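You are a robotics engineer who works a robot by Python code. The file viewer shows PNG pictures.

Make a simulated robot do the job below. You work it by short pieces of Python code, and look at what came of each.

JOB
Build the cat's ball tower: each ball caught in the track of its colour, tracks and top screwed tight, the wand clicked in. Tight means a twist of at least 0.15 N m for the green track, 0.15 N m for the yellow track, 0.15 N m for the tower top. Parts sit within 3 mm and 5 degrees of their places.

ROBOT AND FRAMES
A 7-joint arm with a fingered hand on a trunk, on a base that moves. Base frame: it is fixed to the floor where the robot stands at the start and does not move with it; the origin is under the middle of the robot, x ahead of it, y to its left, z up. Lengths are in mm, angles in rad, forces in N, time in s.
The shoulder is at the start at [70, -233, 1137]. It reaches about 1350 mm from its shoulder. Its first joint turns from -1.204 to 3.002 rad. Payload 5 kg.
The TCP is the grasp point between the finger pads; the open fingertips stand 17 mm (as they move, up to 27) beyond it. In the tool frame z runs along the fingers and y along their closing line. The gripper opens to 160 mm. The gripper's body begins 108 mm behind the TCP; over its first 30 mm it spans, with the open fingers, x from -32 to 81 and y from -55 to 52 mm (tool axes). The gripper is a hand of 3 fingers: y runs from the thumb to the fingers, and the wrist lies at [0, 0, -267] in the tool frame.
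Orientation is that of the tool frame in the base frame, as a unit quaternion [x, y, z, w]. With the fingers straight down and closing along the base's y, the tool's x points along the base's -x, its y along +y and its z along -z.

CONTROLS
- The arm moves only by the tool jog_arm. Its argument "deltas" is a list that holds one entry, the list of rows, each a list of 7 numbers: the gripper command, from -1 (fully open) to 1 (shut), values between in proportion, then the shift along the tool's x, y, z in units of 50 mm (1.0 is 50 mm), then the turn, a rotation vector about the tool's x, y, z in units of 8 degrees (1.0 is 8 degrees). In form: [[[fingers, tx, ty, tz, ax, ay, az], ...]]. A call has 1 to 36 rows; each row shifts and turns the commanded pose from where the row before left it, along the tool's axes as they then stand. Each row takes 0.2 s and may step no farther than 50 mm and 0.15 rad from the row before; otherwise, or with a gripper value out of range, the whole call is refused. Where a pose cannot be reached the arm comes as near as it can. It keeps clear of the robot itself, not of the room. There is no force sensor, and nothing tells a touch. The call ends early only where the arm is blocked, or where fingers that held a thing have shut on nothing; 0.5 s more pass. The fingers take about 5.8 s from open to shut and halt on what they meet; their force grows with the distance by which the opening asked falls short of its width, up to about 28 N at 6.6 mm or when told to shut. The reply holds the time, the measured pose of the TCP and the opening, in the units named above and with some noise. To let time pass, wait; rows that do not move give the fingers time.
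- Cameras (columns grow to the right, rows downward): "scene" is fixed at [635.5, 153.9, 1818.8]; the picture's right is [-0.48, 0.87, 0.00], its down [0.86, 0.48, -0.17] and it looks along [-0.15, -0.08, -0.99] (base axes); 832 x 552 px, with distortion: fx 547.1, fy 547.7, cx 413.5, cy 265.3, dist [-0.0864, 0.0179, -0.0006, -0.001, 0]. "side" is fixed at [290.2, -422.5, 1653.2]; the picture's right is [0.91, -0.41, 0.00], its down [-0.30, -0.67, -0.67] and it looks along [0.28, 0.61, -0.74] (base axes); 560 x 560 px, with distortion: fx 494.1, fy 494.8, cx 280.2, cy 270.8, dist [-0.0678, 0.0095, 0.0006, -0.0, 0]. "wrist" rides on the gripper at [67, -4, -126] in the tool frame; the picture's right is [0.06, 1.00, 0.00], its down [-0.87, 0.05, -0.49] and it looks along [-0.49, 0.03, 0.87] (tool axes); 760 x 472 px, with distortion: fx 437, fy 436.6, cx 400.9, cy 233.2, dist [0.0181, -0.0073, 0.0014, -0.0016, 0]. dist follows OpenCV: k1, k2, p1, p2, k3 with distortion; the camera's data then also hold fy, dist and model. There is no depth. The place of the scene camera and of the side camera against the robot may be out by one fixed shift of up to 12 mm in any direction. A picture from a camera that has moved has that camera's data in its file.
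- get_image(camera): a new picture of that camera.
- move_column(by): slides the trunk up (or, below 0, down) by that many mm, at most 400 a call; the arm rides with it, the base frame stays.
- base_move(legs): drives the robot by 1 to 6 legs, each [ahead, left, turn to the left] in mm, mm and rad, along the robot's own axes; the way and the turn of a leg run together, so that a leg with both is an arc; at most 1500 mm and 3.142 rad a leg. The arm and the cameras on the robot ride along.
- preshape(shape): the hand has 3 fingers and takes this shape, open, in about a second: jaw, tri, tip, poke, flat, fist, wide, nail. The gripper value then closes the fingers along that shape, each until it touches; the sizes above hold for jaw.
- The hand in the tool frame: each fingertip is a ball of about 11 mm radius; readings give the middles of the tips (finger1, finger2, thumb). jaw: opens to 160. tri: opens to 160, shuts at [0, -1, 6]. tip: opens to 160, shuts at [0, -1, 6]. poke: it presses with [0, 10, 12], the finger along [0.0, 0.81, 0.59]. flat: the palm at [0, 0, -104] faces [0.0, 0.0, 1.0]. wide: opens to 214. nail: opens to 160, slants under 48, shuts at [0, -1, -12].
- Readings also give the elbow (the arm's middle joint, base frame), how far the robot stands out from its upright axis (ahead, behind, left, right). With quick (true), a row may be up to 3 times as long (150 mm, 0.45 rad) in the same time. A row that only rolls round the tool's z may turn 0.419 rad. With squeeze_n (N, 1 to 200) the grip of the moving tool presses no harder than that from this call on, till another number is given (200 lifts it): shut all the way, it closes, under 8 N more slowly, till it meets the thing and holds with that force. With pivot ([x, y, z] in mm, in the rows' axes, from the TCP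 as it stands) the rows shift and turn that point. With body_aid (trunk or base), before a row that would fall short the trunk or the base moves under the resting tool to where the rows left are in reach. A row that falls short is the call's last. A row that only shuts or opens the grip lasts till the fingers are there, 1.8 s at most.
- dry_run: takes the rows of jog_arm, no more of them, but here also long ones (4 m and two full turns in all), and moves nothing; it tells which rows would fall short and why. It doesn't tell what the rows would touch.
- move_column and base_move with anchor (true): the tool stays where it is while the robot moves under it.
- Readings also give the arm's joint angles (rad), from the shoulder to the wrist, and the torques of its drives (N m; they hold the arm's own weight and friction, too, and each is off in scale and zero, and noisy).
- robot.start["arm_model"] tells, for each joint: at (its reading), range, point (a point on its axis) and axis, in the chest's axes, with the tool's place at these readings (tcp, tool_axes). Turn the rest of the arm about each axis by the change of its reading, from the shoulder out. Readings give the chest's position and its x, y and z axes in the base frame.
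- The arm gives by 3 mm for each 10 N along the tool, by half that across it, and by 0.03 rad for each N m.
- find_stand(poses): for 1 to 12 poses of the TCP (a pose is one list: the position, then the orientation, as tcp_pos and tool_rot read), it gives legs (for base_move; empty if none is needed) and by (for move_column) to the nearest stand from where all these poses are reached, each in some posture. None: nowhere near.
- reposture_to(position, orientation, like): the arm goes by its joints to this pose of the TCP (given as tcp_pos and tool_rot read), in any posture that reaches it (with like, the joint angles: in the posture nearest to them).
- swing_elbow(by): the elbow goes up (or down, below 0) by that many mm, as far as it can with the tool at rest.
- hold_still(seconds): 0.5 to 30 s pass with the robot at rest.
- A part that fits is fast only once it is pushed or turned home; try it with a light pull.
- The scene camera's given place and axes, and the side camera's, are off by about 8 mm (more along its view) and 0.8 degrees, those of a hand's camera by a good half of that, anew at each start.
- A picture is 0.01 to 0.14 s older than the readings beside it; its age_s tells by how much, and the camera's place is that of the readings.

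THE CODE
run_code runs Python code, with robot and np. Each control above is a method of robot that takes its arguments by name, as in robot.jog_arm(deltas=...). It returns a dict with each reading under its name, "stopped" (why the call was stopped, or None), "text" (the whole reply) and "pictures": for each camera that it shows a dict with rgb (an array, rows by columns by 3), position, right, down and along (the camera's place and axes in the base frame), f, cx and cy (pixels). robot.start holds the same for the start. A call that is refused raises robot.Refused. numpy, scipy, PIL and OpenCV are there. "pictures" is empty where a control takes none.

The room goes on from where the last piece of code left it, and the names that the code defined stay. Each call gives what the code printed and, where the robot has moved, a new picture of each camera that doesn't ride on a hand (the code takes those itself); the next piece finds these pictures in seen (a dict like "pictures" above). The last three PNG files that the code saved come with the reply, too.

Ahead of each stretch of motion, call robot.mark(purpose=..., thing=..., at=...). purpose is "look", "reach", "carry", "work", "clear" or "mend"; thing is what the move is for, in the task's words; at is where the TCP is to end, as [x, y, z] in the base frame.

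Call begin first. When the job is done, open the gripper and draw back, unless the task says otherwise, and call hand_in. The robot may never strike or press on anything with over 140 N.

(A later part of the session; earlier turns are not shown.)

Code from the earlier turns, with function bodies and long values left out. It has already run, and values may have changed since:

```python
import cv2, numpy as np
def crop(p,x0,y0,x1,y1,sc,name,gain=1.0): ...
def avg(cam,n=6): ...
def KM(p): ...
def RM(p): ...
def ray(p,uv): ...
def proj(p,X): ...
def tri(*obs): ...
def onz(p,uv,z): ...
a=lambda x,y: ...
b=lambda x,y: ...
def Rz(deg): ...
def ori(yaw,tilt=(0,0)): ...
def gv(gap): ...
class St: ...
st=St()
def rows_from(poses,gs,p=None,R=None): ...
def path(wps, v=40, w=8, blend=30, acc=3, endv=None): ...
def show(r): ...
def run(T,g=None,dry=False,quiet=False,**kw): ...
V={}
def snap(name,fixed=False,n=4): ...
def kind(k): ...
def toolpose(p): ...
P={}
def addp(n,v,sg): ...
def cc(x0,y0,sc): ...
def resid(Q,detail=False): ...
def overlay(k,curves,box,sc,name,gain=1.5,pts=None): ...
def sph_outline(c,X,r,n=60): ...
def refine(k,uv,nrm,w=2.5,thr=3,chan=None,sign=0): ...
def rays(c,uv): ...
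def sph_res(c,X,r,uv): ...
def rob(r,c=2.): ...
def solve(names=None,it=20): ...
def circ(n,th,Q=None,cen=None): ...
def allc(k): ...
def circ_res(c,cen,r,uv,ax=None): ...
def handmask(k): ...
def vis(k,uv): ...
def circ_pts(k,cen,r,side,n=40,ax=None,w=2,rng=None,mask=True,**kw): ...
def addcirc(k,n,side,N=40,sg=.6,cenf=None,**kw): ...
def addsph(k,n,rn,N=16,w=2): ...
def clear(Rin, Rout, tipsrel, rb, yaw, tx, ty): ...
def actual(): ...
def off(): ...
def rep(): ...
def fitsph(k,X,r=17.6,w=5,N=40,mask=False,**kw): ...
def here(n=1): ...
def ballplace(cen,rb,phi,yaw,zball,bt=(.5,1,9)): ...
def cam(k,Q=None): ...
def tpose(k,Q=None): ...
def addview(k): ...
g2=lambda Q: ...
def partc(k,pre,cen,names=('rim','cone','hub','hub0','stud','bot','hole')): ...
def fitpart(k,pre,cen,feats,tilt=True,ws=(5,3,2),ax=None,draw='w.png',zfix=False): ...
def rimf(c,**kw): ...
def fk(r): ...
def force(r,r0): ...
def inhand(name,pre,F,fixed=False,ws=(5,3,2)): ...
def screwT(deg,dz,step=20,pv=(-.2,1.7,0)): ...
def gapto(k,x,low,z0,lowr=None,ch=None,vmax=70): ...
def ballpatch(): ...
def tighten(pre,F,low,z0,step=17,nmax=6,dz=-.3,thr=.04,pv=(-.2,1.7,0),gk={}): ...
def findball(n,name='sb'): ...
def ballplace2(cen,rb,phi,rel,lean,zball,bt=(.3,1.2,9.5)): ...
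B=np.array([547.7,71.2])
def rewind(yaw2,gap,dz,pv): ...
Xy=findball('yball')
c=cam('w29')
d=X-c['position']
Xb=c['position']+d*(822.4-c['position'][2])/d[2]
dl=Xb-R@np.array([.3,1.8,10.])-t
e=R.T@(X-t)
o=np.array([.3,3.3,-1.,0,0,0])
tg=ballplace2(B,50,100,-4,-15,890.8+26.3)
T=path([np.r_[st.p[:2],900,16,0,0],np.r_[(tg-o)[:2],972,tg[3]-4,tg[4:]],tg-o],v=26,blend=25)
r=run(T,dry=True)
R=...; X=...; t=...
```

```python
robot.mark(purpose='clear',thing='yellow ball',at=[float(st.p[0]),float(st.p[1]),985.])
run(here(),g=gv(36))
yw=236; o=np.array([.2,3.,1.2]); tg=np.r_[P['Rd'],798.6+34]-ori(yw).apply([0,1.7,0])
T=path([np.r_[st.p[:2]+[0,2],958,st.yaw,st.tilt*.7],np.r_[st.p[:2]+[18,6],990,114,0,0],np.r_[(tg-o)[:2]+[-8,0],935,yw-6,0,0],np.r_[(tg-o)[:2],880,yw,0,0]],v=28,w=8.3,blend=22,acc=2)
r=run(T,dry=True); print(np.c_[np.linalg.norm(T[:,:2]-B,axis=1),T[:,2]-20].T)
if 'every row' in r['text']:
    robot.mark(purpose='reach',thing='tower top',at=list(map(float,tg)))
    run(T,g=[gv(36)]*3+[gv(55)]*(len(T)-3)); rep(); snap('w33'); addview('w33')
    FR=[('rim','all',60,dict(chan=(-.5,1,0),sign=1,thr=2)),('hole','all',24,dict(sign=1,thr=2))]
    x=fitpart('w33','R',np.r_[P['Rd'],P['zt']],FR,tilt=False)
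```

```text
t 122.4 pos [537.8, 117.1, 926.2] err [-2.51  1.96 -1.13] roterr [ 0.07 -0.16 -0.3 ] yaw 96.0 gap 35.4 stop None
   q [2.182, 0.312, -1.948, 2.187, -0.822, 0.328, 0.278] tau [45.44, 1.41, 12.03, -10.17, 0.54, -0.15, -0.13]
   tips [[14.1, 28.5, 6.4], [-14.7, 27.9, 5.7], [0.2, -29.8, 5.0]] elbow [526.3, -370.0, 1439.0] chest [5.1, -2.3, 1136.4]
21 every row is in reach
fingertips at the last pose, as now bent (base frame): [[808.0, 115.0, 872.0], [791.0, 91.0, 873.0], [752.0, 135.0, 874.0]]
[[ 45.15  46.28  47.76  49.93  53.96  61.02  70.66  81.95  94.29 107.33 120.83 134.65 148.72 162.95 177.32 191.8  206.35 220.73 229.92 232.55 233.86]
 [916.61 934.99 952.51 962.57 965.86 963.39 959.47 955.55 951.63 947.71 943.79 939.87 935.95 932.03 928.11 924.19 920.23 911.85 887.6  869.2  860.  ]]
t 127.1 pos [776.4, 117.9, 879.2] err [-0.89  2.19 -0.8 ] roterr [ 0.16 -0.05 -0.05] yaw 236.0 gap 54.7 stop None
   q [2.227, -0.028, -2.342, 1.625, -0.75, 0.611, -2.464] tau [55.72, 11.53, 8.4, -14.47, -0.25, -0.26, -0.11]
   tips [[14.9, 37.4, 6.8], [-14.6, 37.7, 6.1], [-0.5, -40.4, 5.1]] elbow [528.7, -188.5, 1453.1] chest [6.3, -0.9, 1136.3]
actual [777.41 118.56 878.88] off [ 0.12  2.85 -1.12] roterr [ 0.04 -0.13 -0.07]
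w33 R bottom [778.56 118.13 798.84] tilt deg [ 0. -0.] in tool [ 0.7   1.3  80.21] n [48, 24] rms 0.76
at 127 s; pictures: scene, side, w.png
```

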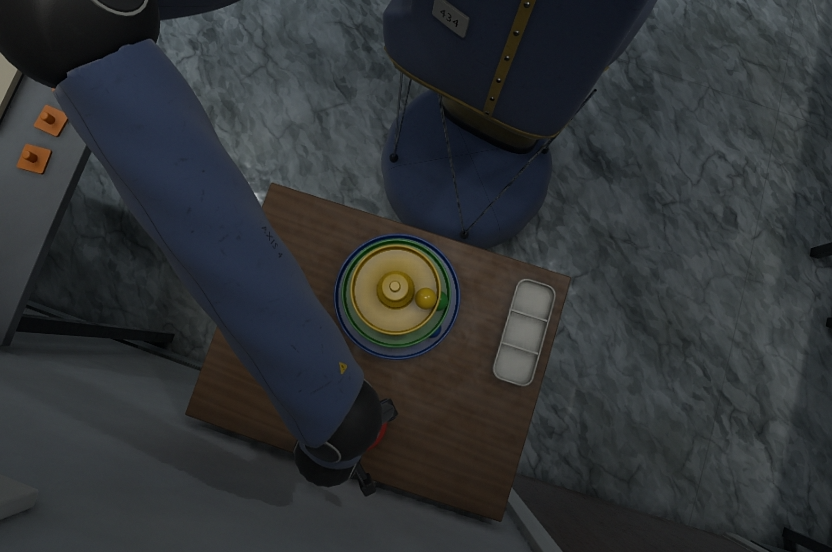

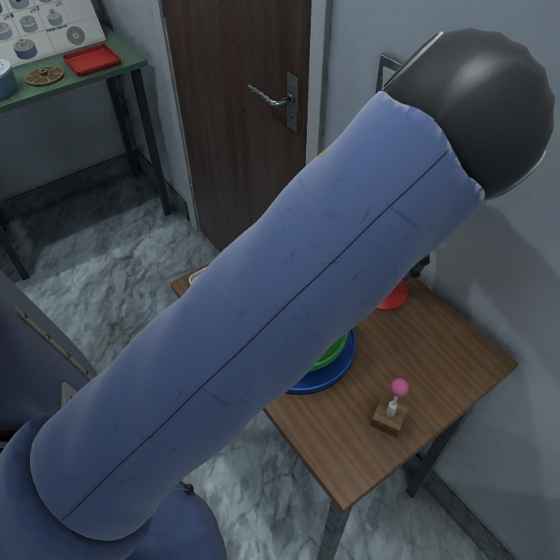

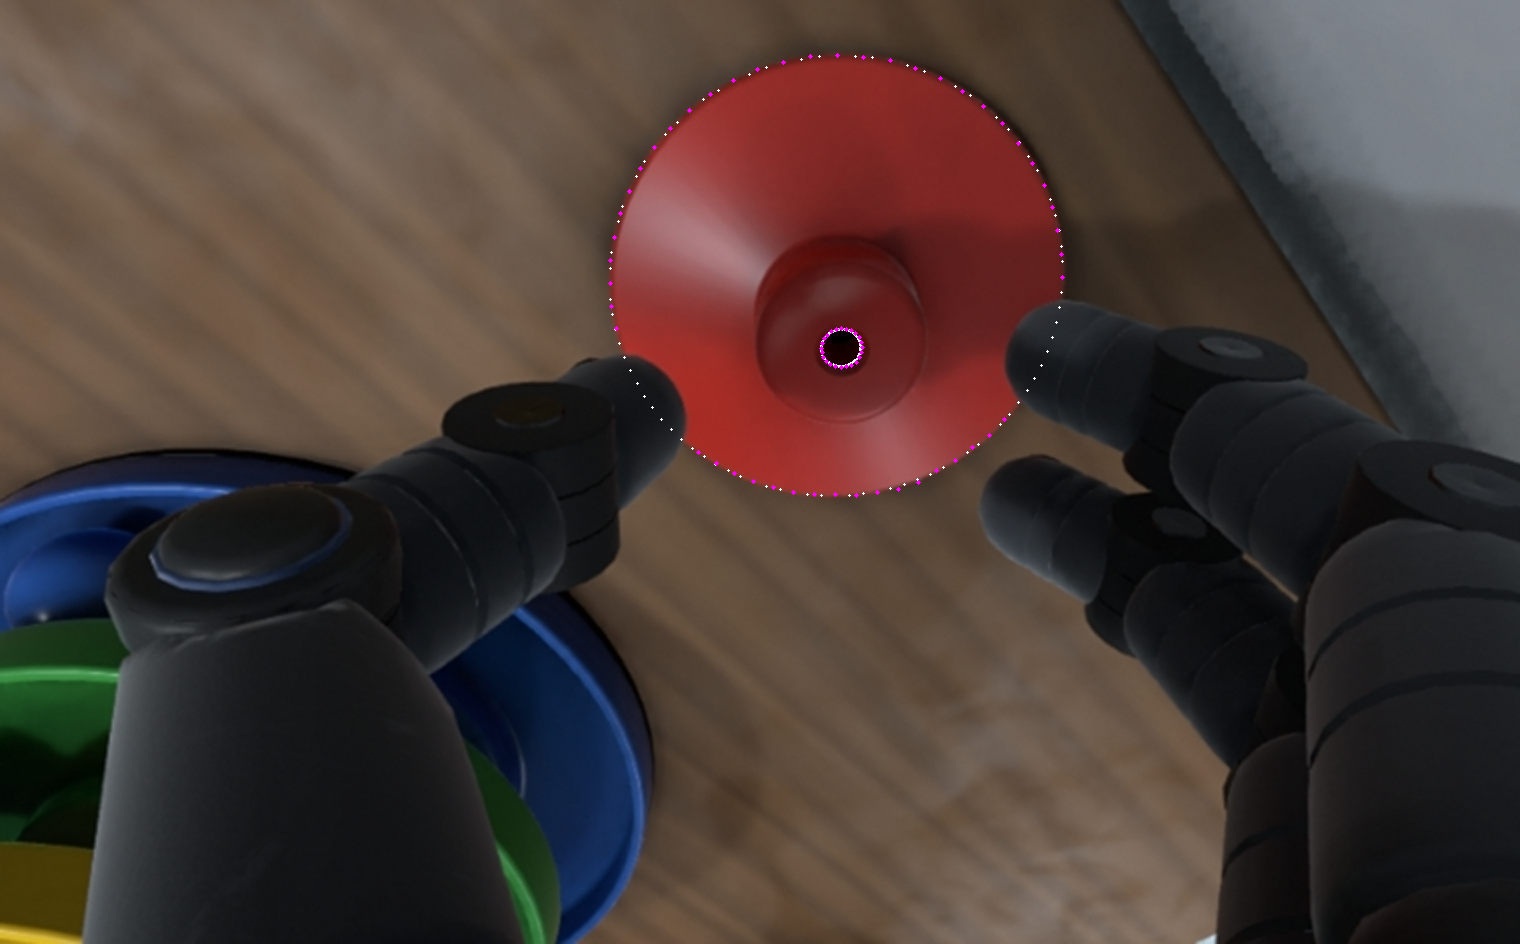

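```python
ht=np.array([0,1.7,34.])
t,R=tpose('w33'); dl=x[:3]-R@ht-t; print(dl)
run(path([np.r_[st.p+dl*[1,1,.3],yw],np.r_[st.p+dl,yw]],v=20,acc=2),g=gv(55)); rep()
x,hh=inhand('w34','R',FR)
if np.abs(hh-ht).max()<2.2:
    run(here(),g=1,squeeze_n=16); x,hh=inhand('w35','R',FR)
    crop(V['w35'],350,140,500,300,7,'a.png',2)
```

```text
[  0.17   0.83 -46.2 ]
t 128.5 pos [776.6, 118.7, 833.8] err [-0.86  2.16  0.  ] roterr [-0.05 -0.16 -0.31] yaw 236.0 gap 54.7 stop None
   q [2.147, -0.019, -2.318, 1.618, -0.792, 0.534, -2.484] tau [56.02, 10.07, 8.74, -12.95, -0.18, -0.24, -0.1]
   tips [[14.9, 37.4, 6.8], [-14.6, 37.7, 6.1], [-0.5, -40.4, 5.1]] elbow [555.1, -197.3, 1420.5] chest [6.4, -0.9, 1136.3]
actual [777.22 119.51 833.37] off [-0.24  2.97 -0.42] roterr [ 0.02 -0.18 -0.07]
w34 R bottom [778.42 117.54 798.68] tilt deg [ 0.13 -0.19] in tool [-0.52  2.05 34.91] n [43, 24] rms 0.89
t 130.1 pos [776.6, 118.8, 833.7] err [-0.86  2.26 -0.1 ] roterr [-0.05 -0.16 -0.31] yaw 236.0 gap 29.5 stop None
   q [2.147, -0.019, -2.318, 1.618, -0.792, 0.534, -2.484] tau [57.45, 9.17, 8.5, -13.1, -0.33, -0.24, -0.11]
   tips [[15.0, 23.4, 6.0], [-14.6, 25.0, 6.7], [-0.4, -26.1, 5.2]] elbow [555.1, -197.3, 1420.5] chest [6.4, -0.9, 1136.3]
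w35 R bottom [777.97 118.06 799.18] tilt deg [ 0.31 -0.41] in tool [-0.37  1.46 34.25] n [39, 24] rms 0.91
at 130 s; pictures: scene, side, w.png, a.png
```

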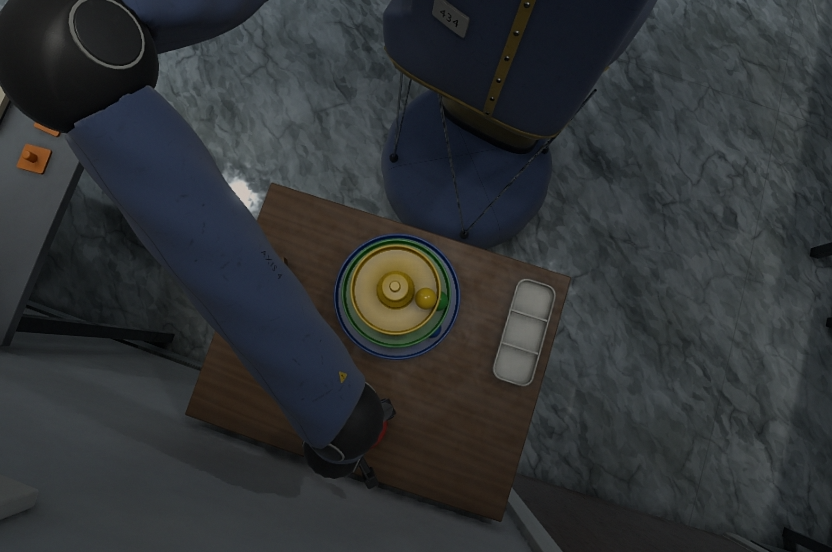

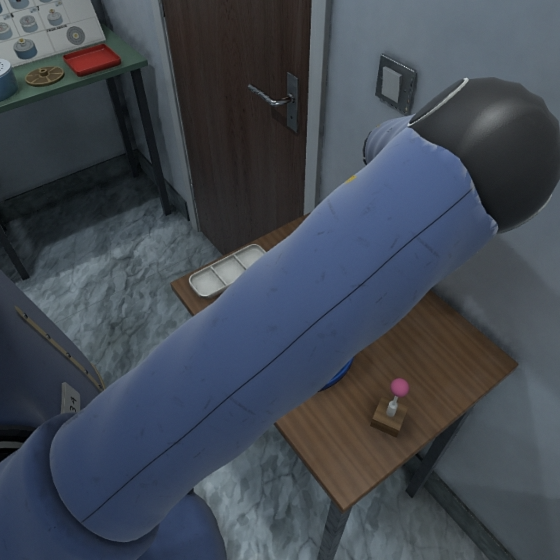

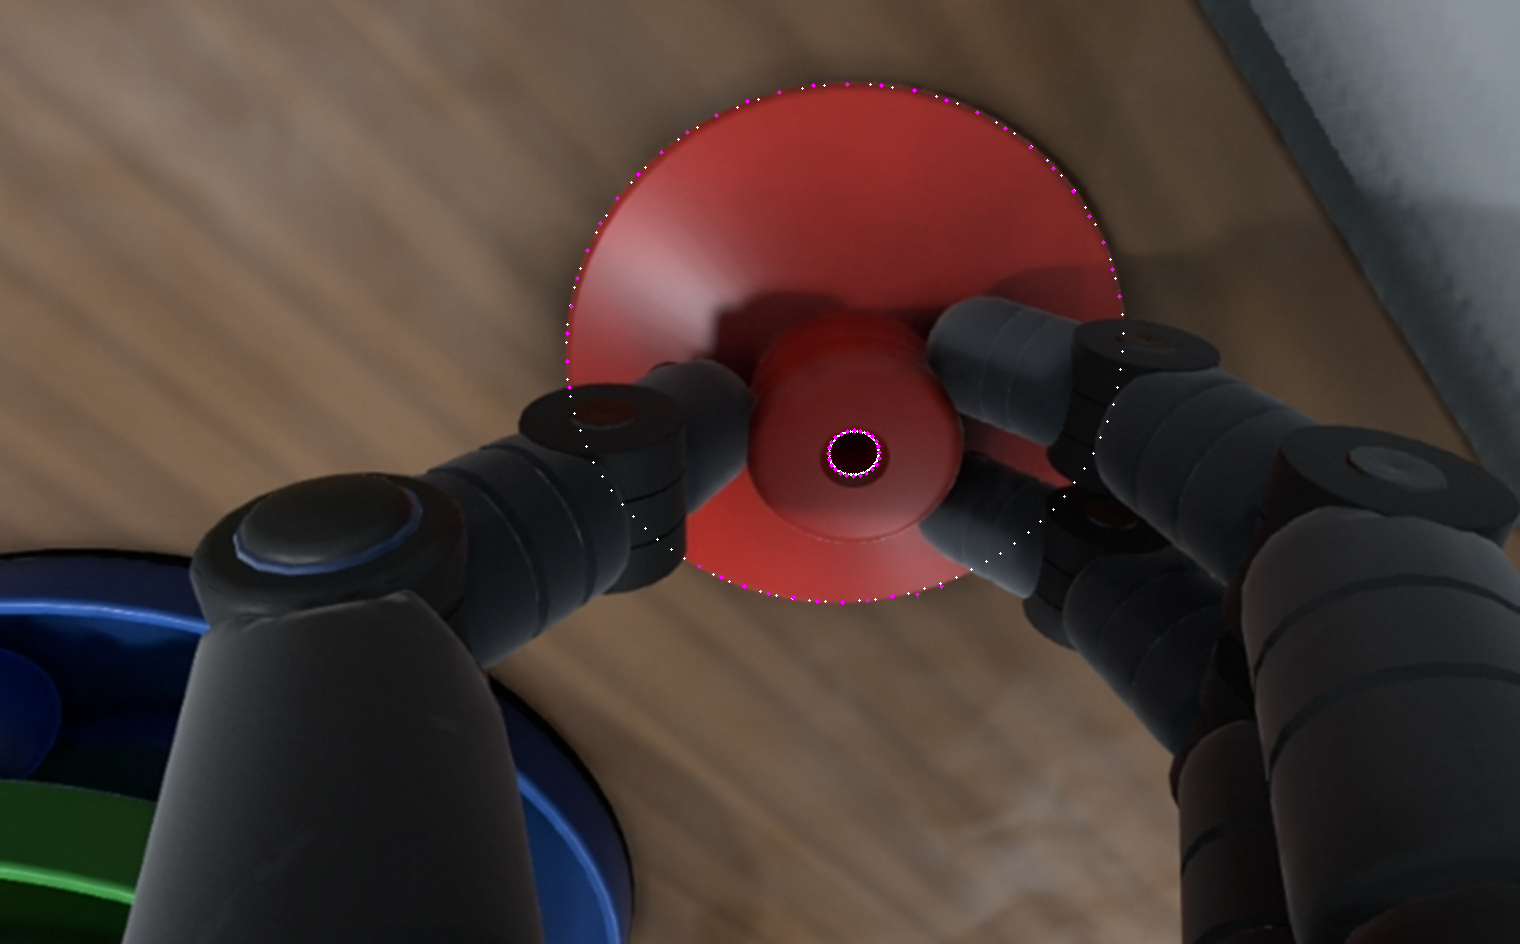

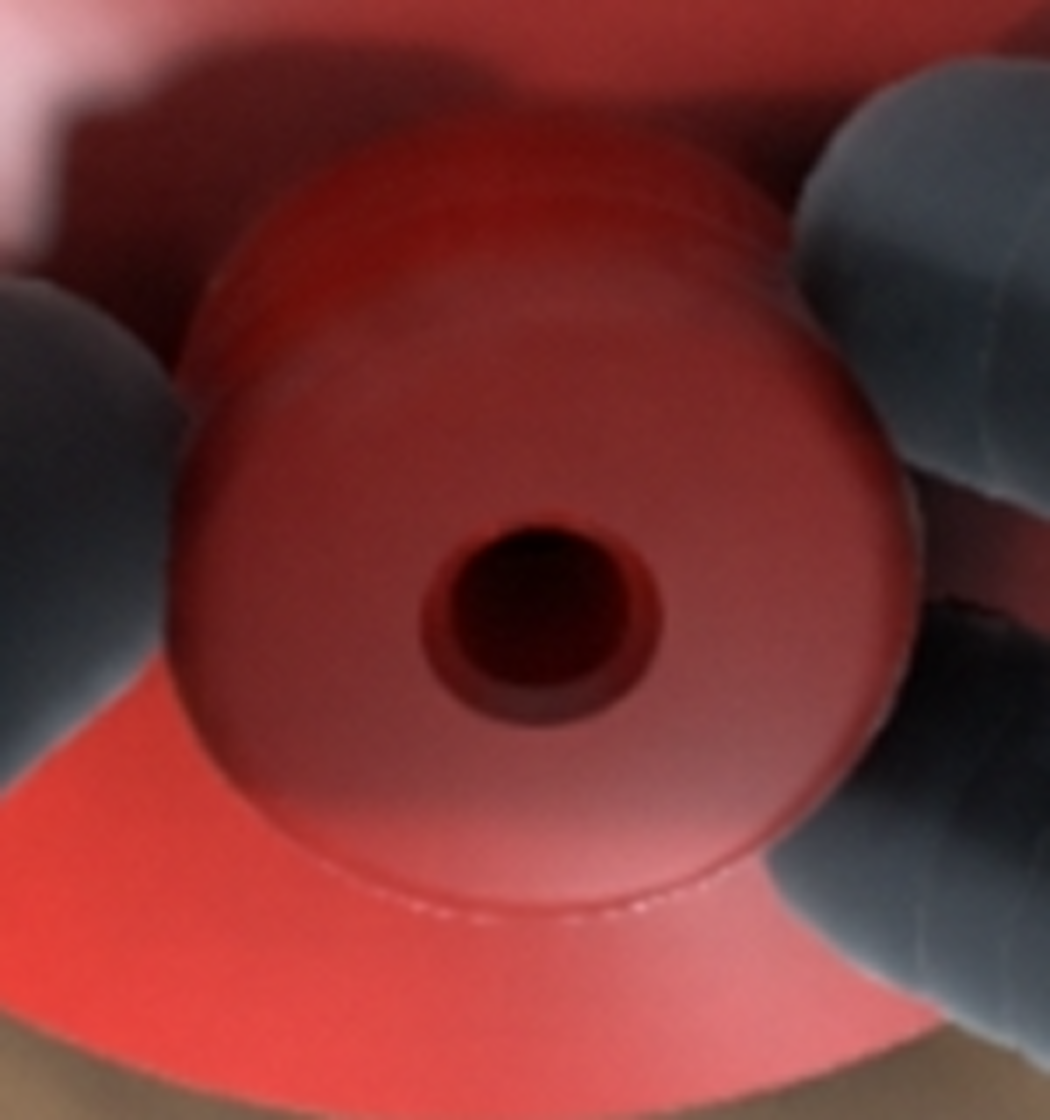

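```python
ht=np.array([-.3,1.5,34.4]); o=np.array([-.4,2.9,-.3]); yw=270
tg=np.r_[B+[.1,0],949.7+6]-ori(yw).apply(ht); print(tg)
T=path([np.r_[st.p[:2]+[-3,0],935,240],np.r_[(st.p[:2]+tg[:2])/2,1012,255],np.r_[(tg-o)[:2],1012,yw],np.r_[tg-o,yw]],v=28,blend=30)
r=run(T,dry=True)
if 'every row' in r['text']:
    robot.mark(purpose='carry',thing='tower top',at=[float(tg[0]),float(tg[1]),977.])
    run(T,g=1); rep(); rfree=st.last
    x,hh=inhand('w36','R',FR,True)
    xy=fitpart('w36_scene','Y',np.r_[B,890.8],[('rim','all',90,dict(chan=(-1,.7,.3),sign=1,thr=3))],tilt=False,zfix=True,ws=(2,2),draw=None)
    xr=fitpart('w36_scene','R',x[:3],[('rim','all',90,dict(chan=(-.5,1,0),sign=1,thr=3))],tilt=False,zfix=True,ws=(2,2),draw='b.png')
    gapto('w36',x,'Y',65,ch=(-1,.5,0),vmax=110)
    fitpart('w36','Y',np.r_[B,890.8],[('rim','all',60,dict(chan=(-1,.5,0),sign=1,thr=8,rng=(0,180)))],tilt=False,ws=(3,2),draw='a.png')
```

```text
[546.3  71.5 990.1]
17 every row is in reach
fingertips at the last pose, as now bent (base frame): [[569.0, 87.0, 983.0], [570.0, 57.0, 983.0], [519.0, 72.0, 984.0]]
t 134.0 pos [545.2, 72.4, 989.6] err [-1.5  3.8 -0.8] roterr [-0.24 -0.08 -0.16] yaw 270.0 gap 29.2 stop None
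   q [2.505, 0.157, -2.133, 2.15, -0.759, 0.578, -2.742] tau [39.59, 7.71, 7.42, -14.28, -0.17, -0.28, -0.09]
   tips [[15.3, 23.2, 6.0], [-14.6, 25.0, 6.7], [0.6, -26.3, 3.8]] elbow [417.6, -292.4, 1576.1] chest [4.7, -2.1, 1136.8]
actual [545.1   72.19 989.52] off [-1.6   3.59 -0.88] roterr [-0.18 -0.06 -0.03]
w36 R bottom [546.41  72.11 955.66] tilt deg [ 0.86 -0.05] in tool [-0.08  1.22 33.91] n [39, 24] rms 0.78
w36_scene Y bottom [548.22  72.14 890.8 ] tilt deg [0. 0.] in tool [548.22  72.14 890.8 ] n [51] rms 0.35
w36_scene R bottom [547.1   73.05 955.66] tilt deg [ 0. -0.] in tool [547.1   73.05 955.66] n [26] rms 0.52
w36 height over Y 68.35 lateral 0.90 78 49
w36 Y bottom [547.43  71.26 891.28] tilt deg [ 0. -0.] in tool [-0.72  2.17 98.29] n [40] rms 0.39
at 134 s; pictures: scene, side, w.png, b.png, a.png
```

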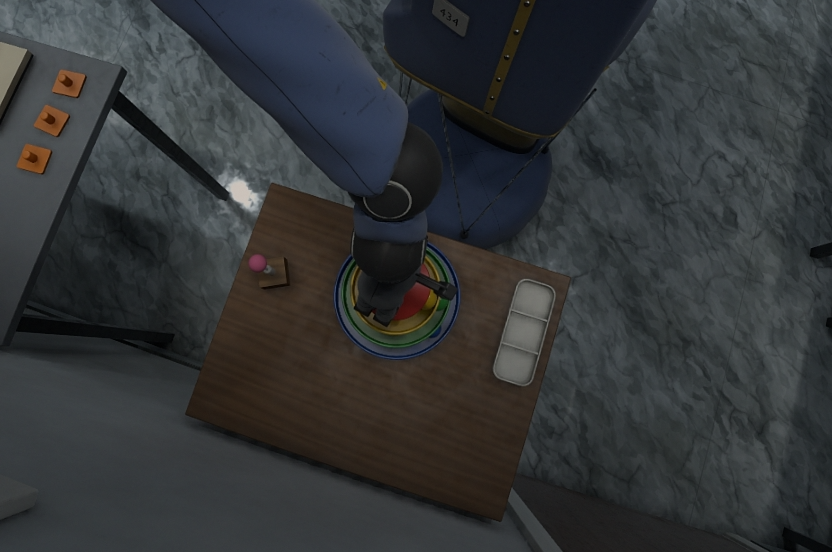

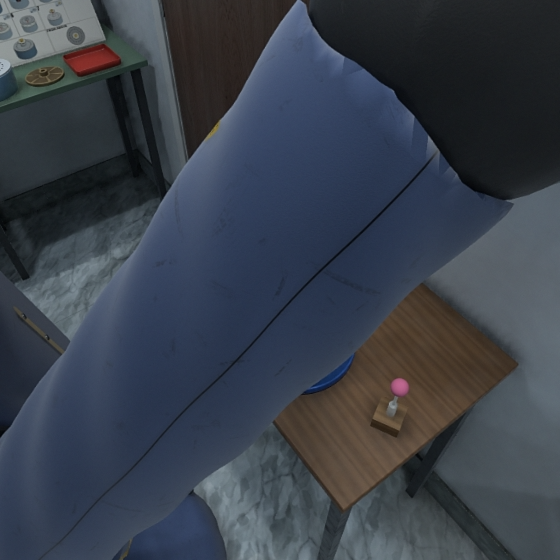

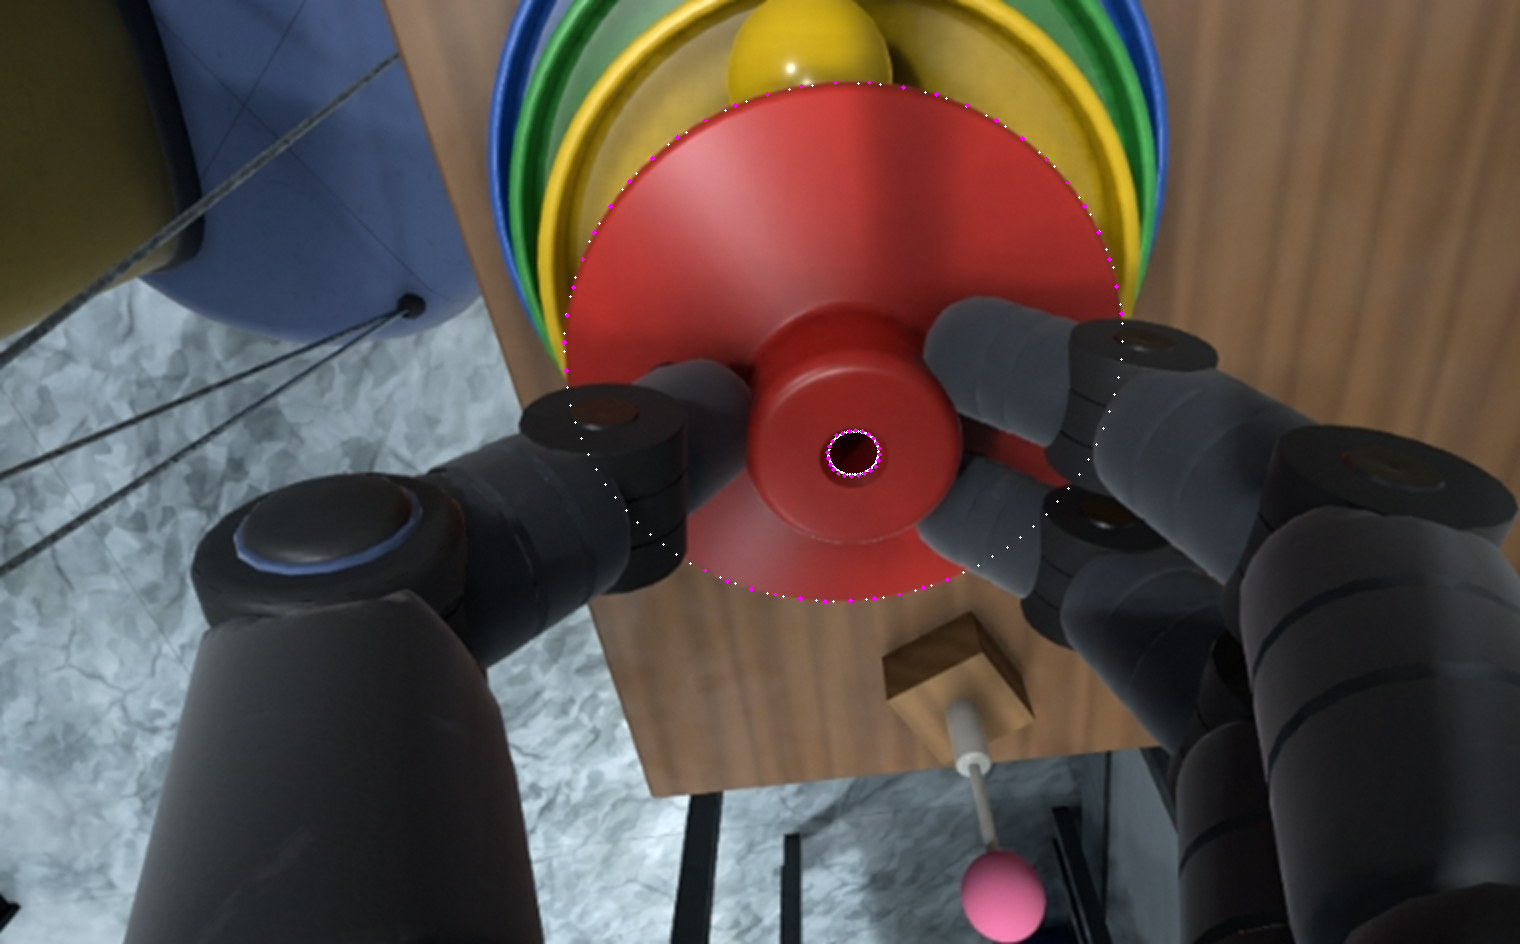

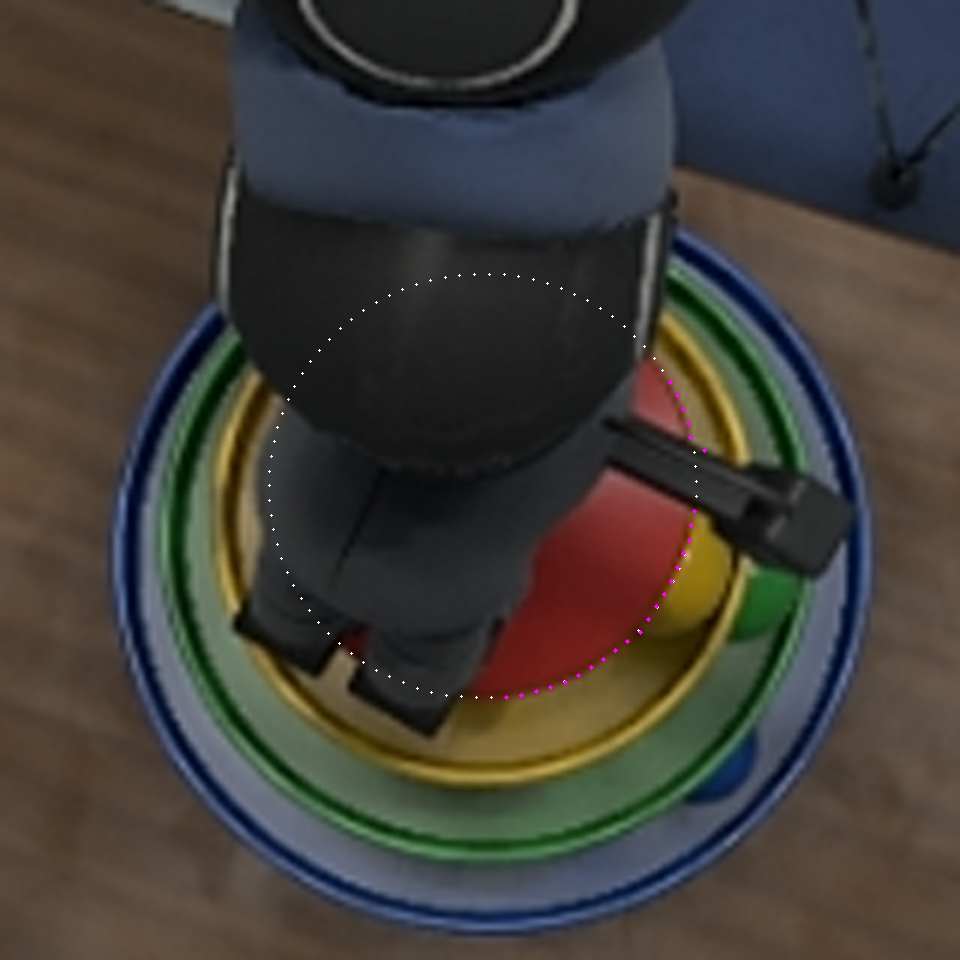

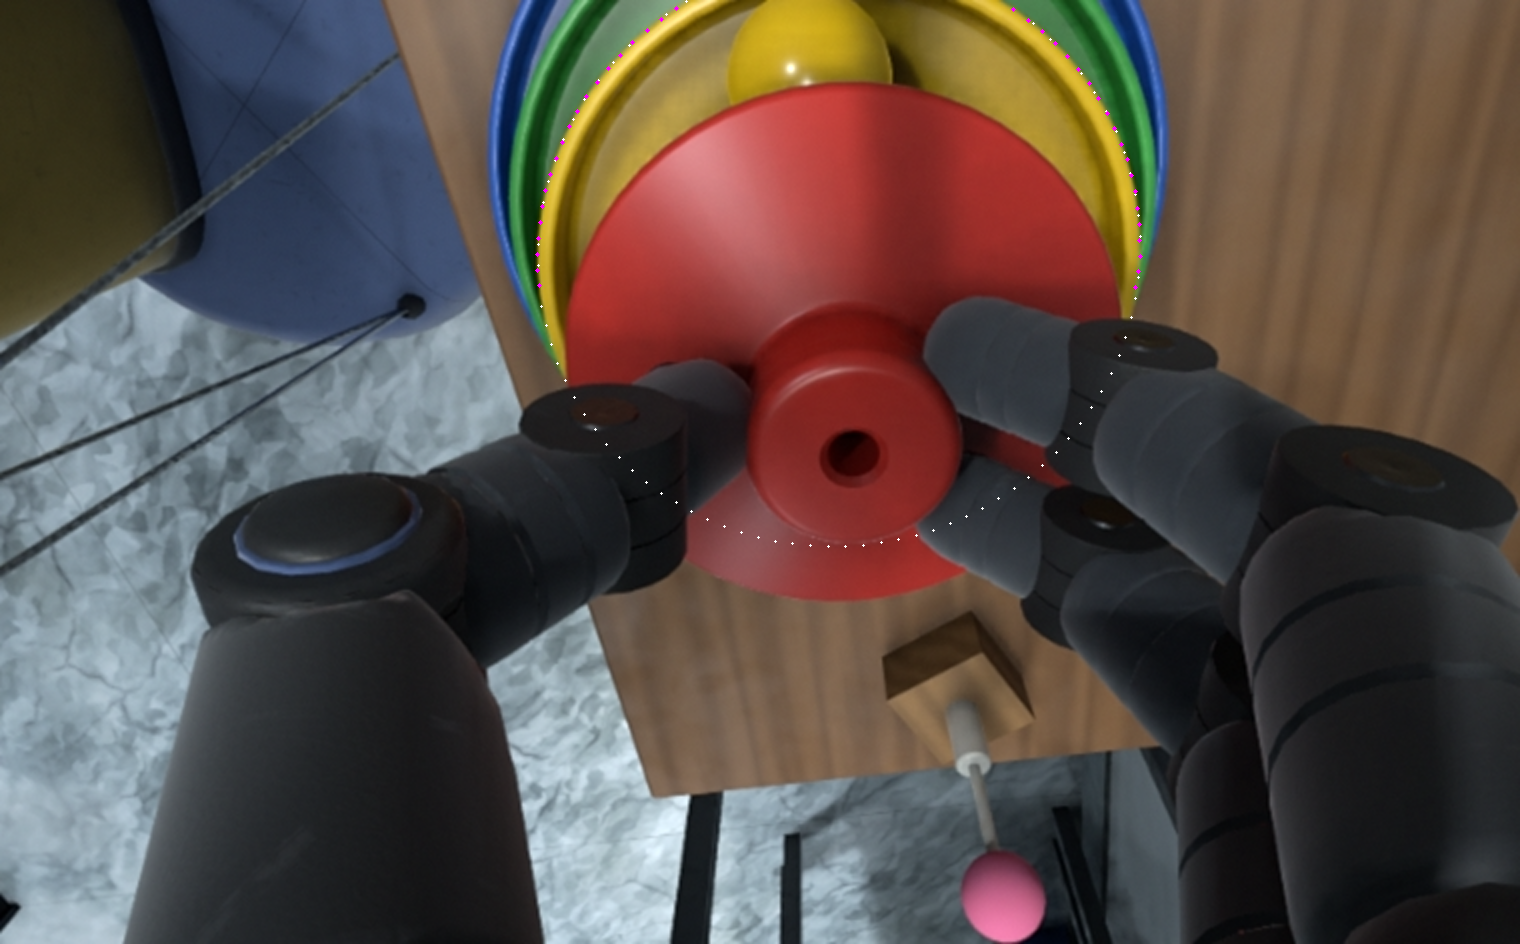

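```python
def ry(name):
    x,hh=inhand(name,'R',FR); a0=st.yaw+180
    y=fitpart(name,'Y',np.r_[x[:2],891],[('rim','all',80,dict(chan=(-1,.5,0),sign=1,thr=8,rng=(a0-95,a0+95)))],tilt=False,ws=(4,2),draw=None)
    print('red over yellow',x[:3]-y[:3]); return x,hh,x[:3]-y[:3]
run(path([np.r_[st.p+[1.05,-.9,-3],yw],np.r_[st.p+[1.05,-.9,-14.9],yw]],v=4,acc=1),g=1); rep(); force(st.last,rfree)
x,hh,dd=ry('w37')
```

```text
t 135.1 pos [546.8, 72.1, 975.9] err [-0.95  4.4   0.4 ] roterr [-0.   -0.32 -0.16] yaw 270.0 gap 28.7 stop None
   q [2.494, 0.15, -2.149, 2.155, -0.745, 0.553, -2.738] tau [35.64, 7.42, 3.36, -10.75, -1.35, 0.16, -0.15]
   tips [[15.3, 23.2, 6.0], [-14.6, 25.0, 6.7], [0.7, -25.9, 4.7]] elbow [424.5, -287.0, 1571.6] chest [4.2, -1.6, 1136.7]
actual [545.62  73.01 976.  ] off [-2.13  5.31  0.5 ] roterr [ 0.09 -0.18  0.02]
   force on hand [-0.04  4.21  7.82] Mz -0.06
w37 R bottom [547.64  72.68 942.47] tilt deg [ 0.25 -0.26] in tool [ 0.07  1.32 33.48] n [39, 23] rms 0.77
w37 Y bottom [547.72  71.9  890.06] tilt deg [ 0. -0.] in tool [-0.79  1.24 85.9 ] n [53] rms 0.36
red over yellow [-0.09  0.78 52.42]
at 135 s; pictures: scene, side, w.png
```

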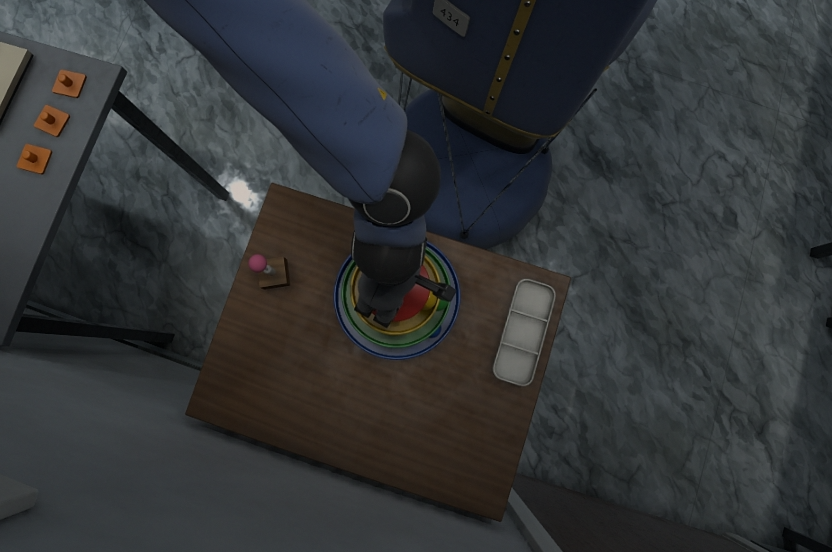

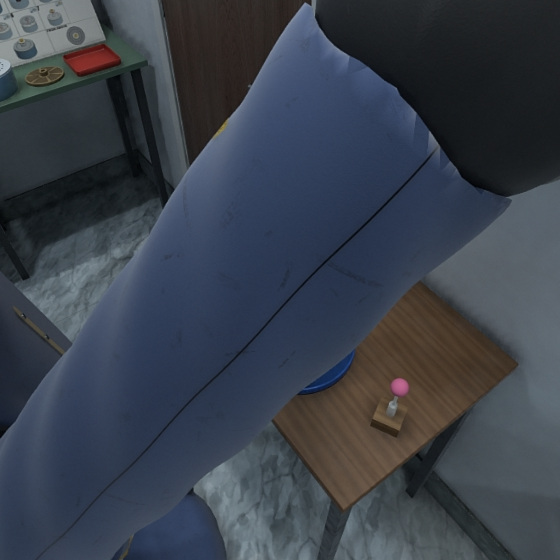

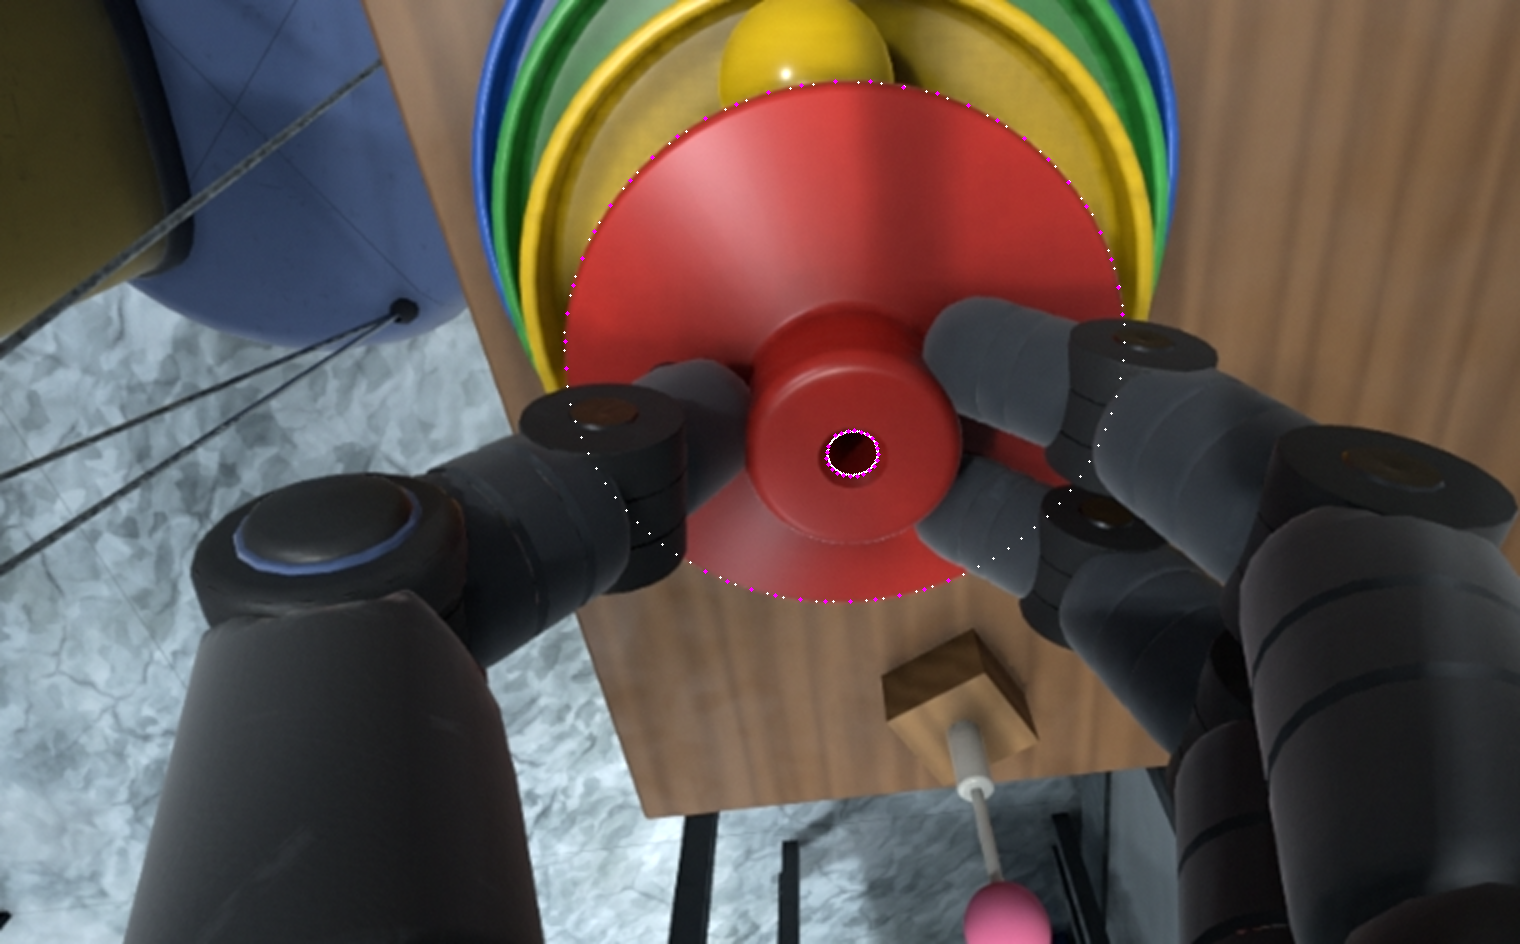

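```python
pv=(-.3,1.4,0)
T=screwT(308,-3.3,8.56,pv); T[:,1]+=np.minimum(1,np.arange(1,37)/4)*.5; r=run(T,dry=True)
if 'every row' in r['text']:
    robot.mark(purpose='work',thing='tower top',at=[547.7,71.2,970.])
    run(T,g=1); rep(); x,hh,dd=ry('w38')
```

```text
36 every row is in reach
fingertips at the last pose, as now bent (base frame): [[549.0, 97.0, 964.0], [574.0, 80.0, 964.0], [530.0, 50.0, 965.0]]
t 142.7 pos [546.7, 71.5, 972.4] err [-1.35  4.52  0.2 ] roterr [-0.04 -0.11 -0.17] yaw -38.0 gap 29.4 stop None
   q [2.175, 0.271, -1.789, 2.135, -1.21, 0.459, 2.55] tau [42.52, 2.89, 9.38, -11.01, -0.44, -1.19, -0.22]
   tips [[15.3, 23.2, 6.0], [-14.6, 25.0, 6.7], [0.5, -25.9, 5.0]] elbow [528.7, -348.8, 1443.4] chest [4.5, -2.6, 1137.2]
actual [547.55  70.87 972.34] off [-0.5   3.89  0.14] roterr [ 0.04 -0.08 -0.08]
w38 R bottom [547.93  72.2  939.31] tilt deg [ 0.11 -0.05] in tool [ 0.02  1.25 33.07] n [40, 22] rms 0.82
w38 Y bottom [548.64  71.71 890.34] tilt deg [0. 0.] in tool [-0.82  1.23 82.03] n [53] rms 0.34
red over yellow [-0.71  0.49 48.96]
at 143 s; pictures: scene, side, w.png
```

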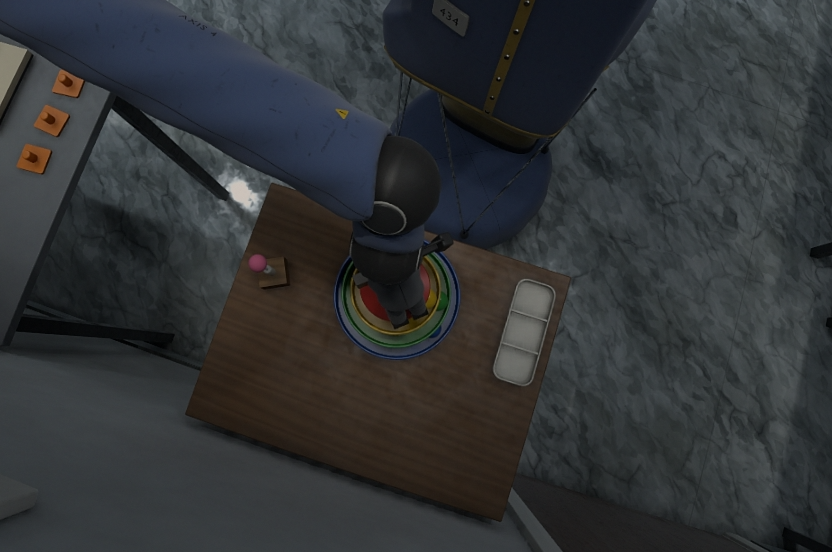

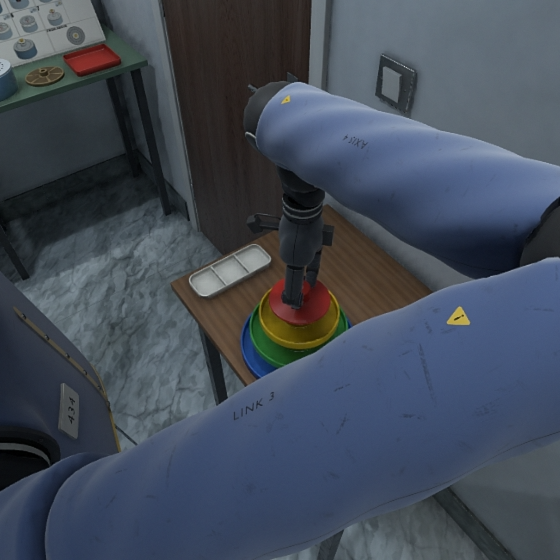

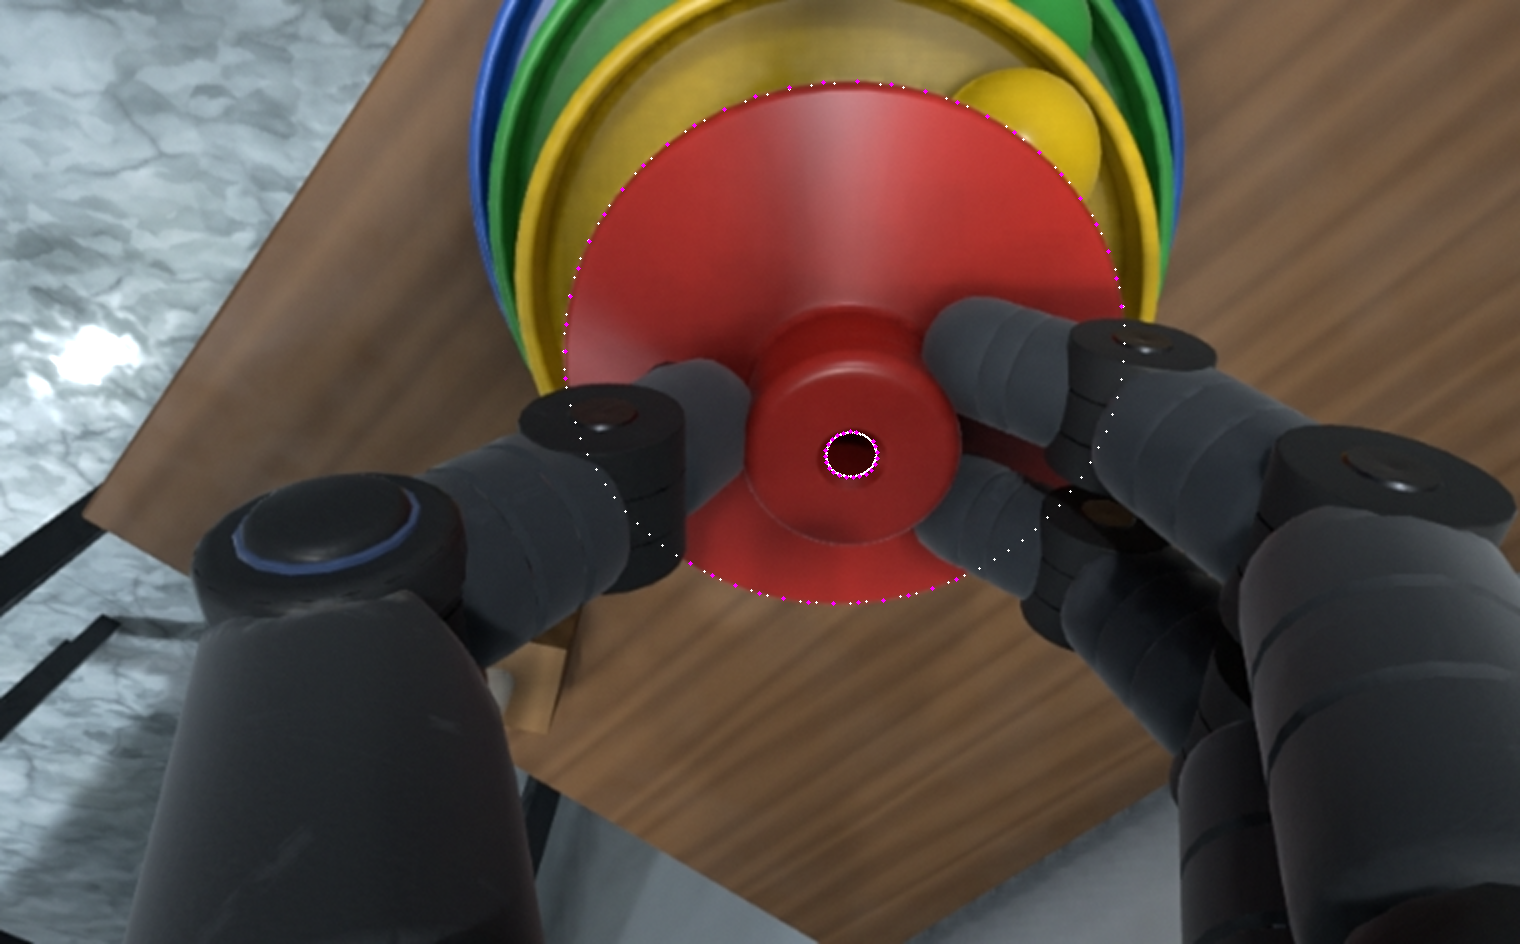

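```python
rewind(270,52,2.2,pv)
x,hh,dd=ry('w39')
if np.abs(hh-[0,1.4,33.8]).max()<2.2:
    run(here(),g=1,squeeze_n=22)
    run(screwT(222,-3.9,8.56,pv),g=1); rep(); x,hh,dd=ry('w40')
```

```text
t 147.2 pos [545.5, 70.7, 973.2] err [-2.25  2.5  -1.2 ] roterr [0.   0.16 0.  ] yaw 270.0 gap 52.8 stop None
   q [2.485, 0.15, -2.147, 2.154, -0.75, 0.552, -2.744] tau [39.6, 8.31, 7.22, -14.2, -0.34, -0.12, -0.11]
   tips [[14.9, 36.9, 6.0], [-15.5, 37.1, 5.9], [-0.2, -37.4, 4.3]] elbow [427.5, -285.6, 1569.2] chest [4.7, -1.9, 1135.8]
w39 R bottom [547.15  72.02 940.17] tilt deg [ 0.23 -0.16] in tool [ 0.63  1.42 33.3 ] n [43, 24] rms 0.77
w39 Y bottom [547.13  71.15 891.26] tilt deg [ 0. -0.] in tool [-0.21  1.53 82.21] n [51] rms 0.38
red over yellow [ 0.02  0.87 48.91]
t 149.1 pos [546.2, 70.7, 972.3] err [-1.55  2.5  -2.1 ] roterr [-0.08 -0.08 -0.32] yaw 270.0 gap 30.0 stop None
   q [2.484, 0.152, -2.145, 2.155, -0.75, 0.55, -2.738] tau [40.25, 8.71, 7.56, -14.24, -0.12, -0.27, -0.08]
   tips [[14.5, 24.2, 6.2], [-15.6, 24.4, 6.6], [0.5, -26.4, 3.8]] elbow [429.8, -286.8, 1567.8] chest [5.0, -2.0, 1135.8]
t 154.8 pos [548.5, 70.3, 968.3] err [-1.49  3.56 -2.2 ] roterr [ 0.05 -0.1  -0.2 ] yaw 48.0 gap 29.1 stop None
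   q [2.244, 0.257, -1.876, 2.14, -1.108, 0.476, 1.061] tau [44.69, 3.27, 10.21, -9.17, -1.23, 0.8, -0.07]
   tips [[15.1, 23.9, 6.2], [-15.6, 24.4, 6.6], [0.5, -26.4, 3.8]] elbow [511.3, -341.5, 1472.2] chest [5.2, -2.0, 1137.5]
actual [549.44  69.63 969.21] off [-0.55  2.89 -1.29] roterr [ 0.01  0.01 -0.04]
w40 R bottom [547.6   70.55 936.37] tilt deg [0.07 0.13] in tool [ 0.49  1.4  32.39] n [39, 21] rms 0.80
w40 Y bottom [548.04  71.13 889.84] tilt deg [ 0. -0.] in tool [-0.23  1.44 78.92] n [52] rms 0.34
red over yellow [-0.45 -0.58 46.53]
at 155 s; pictures: scene, side, w.png
```

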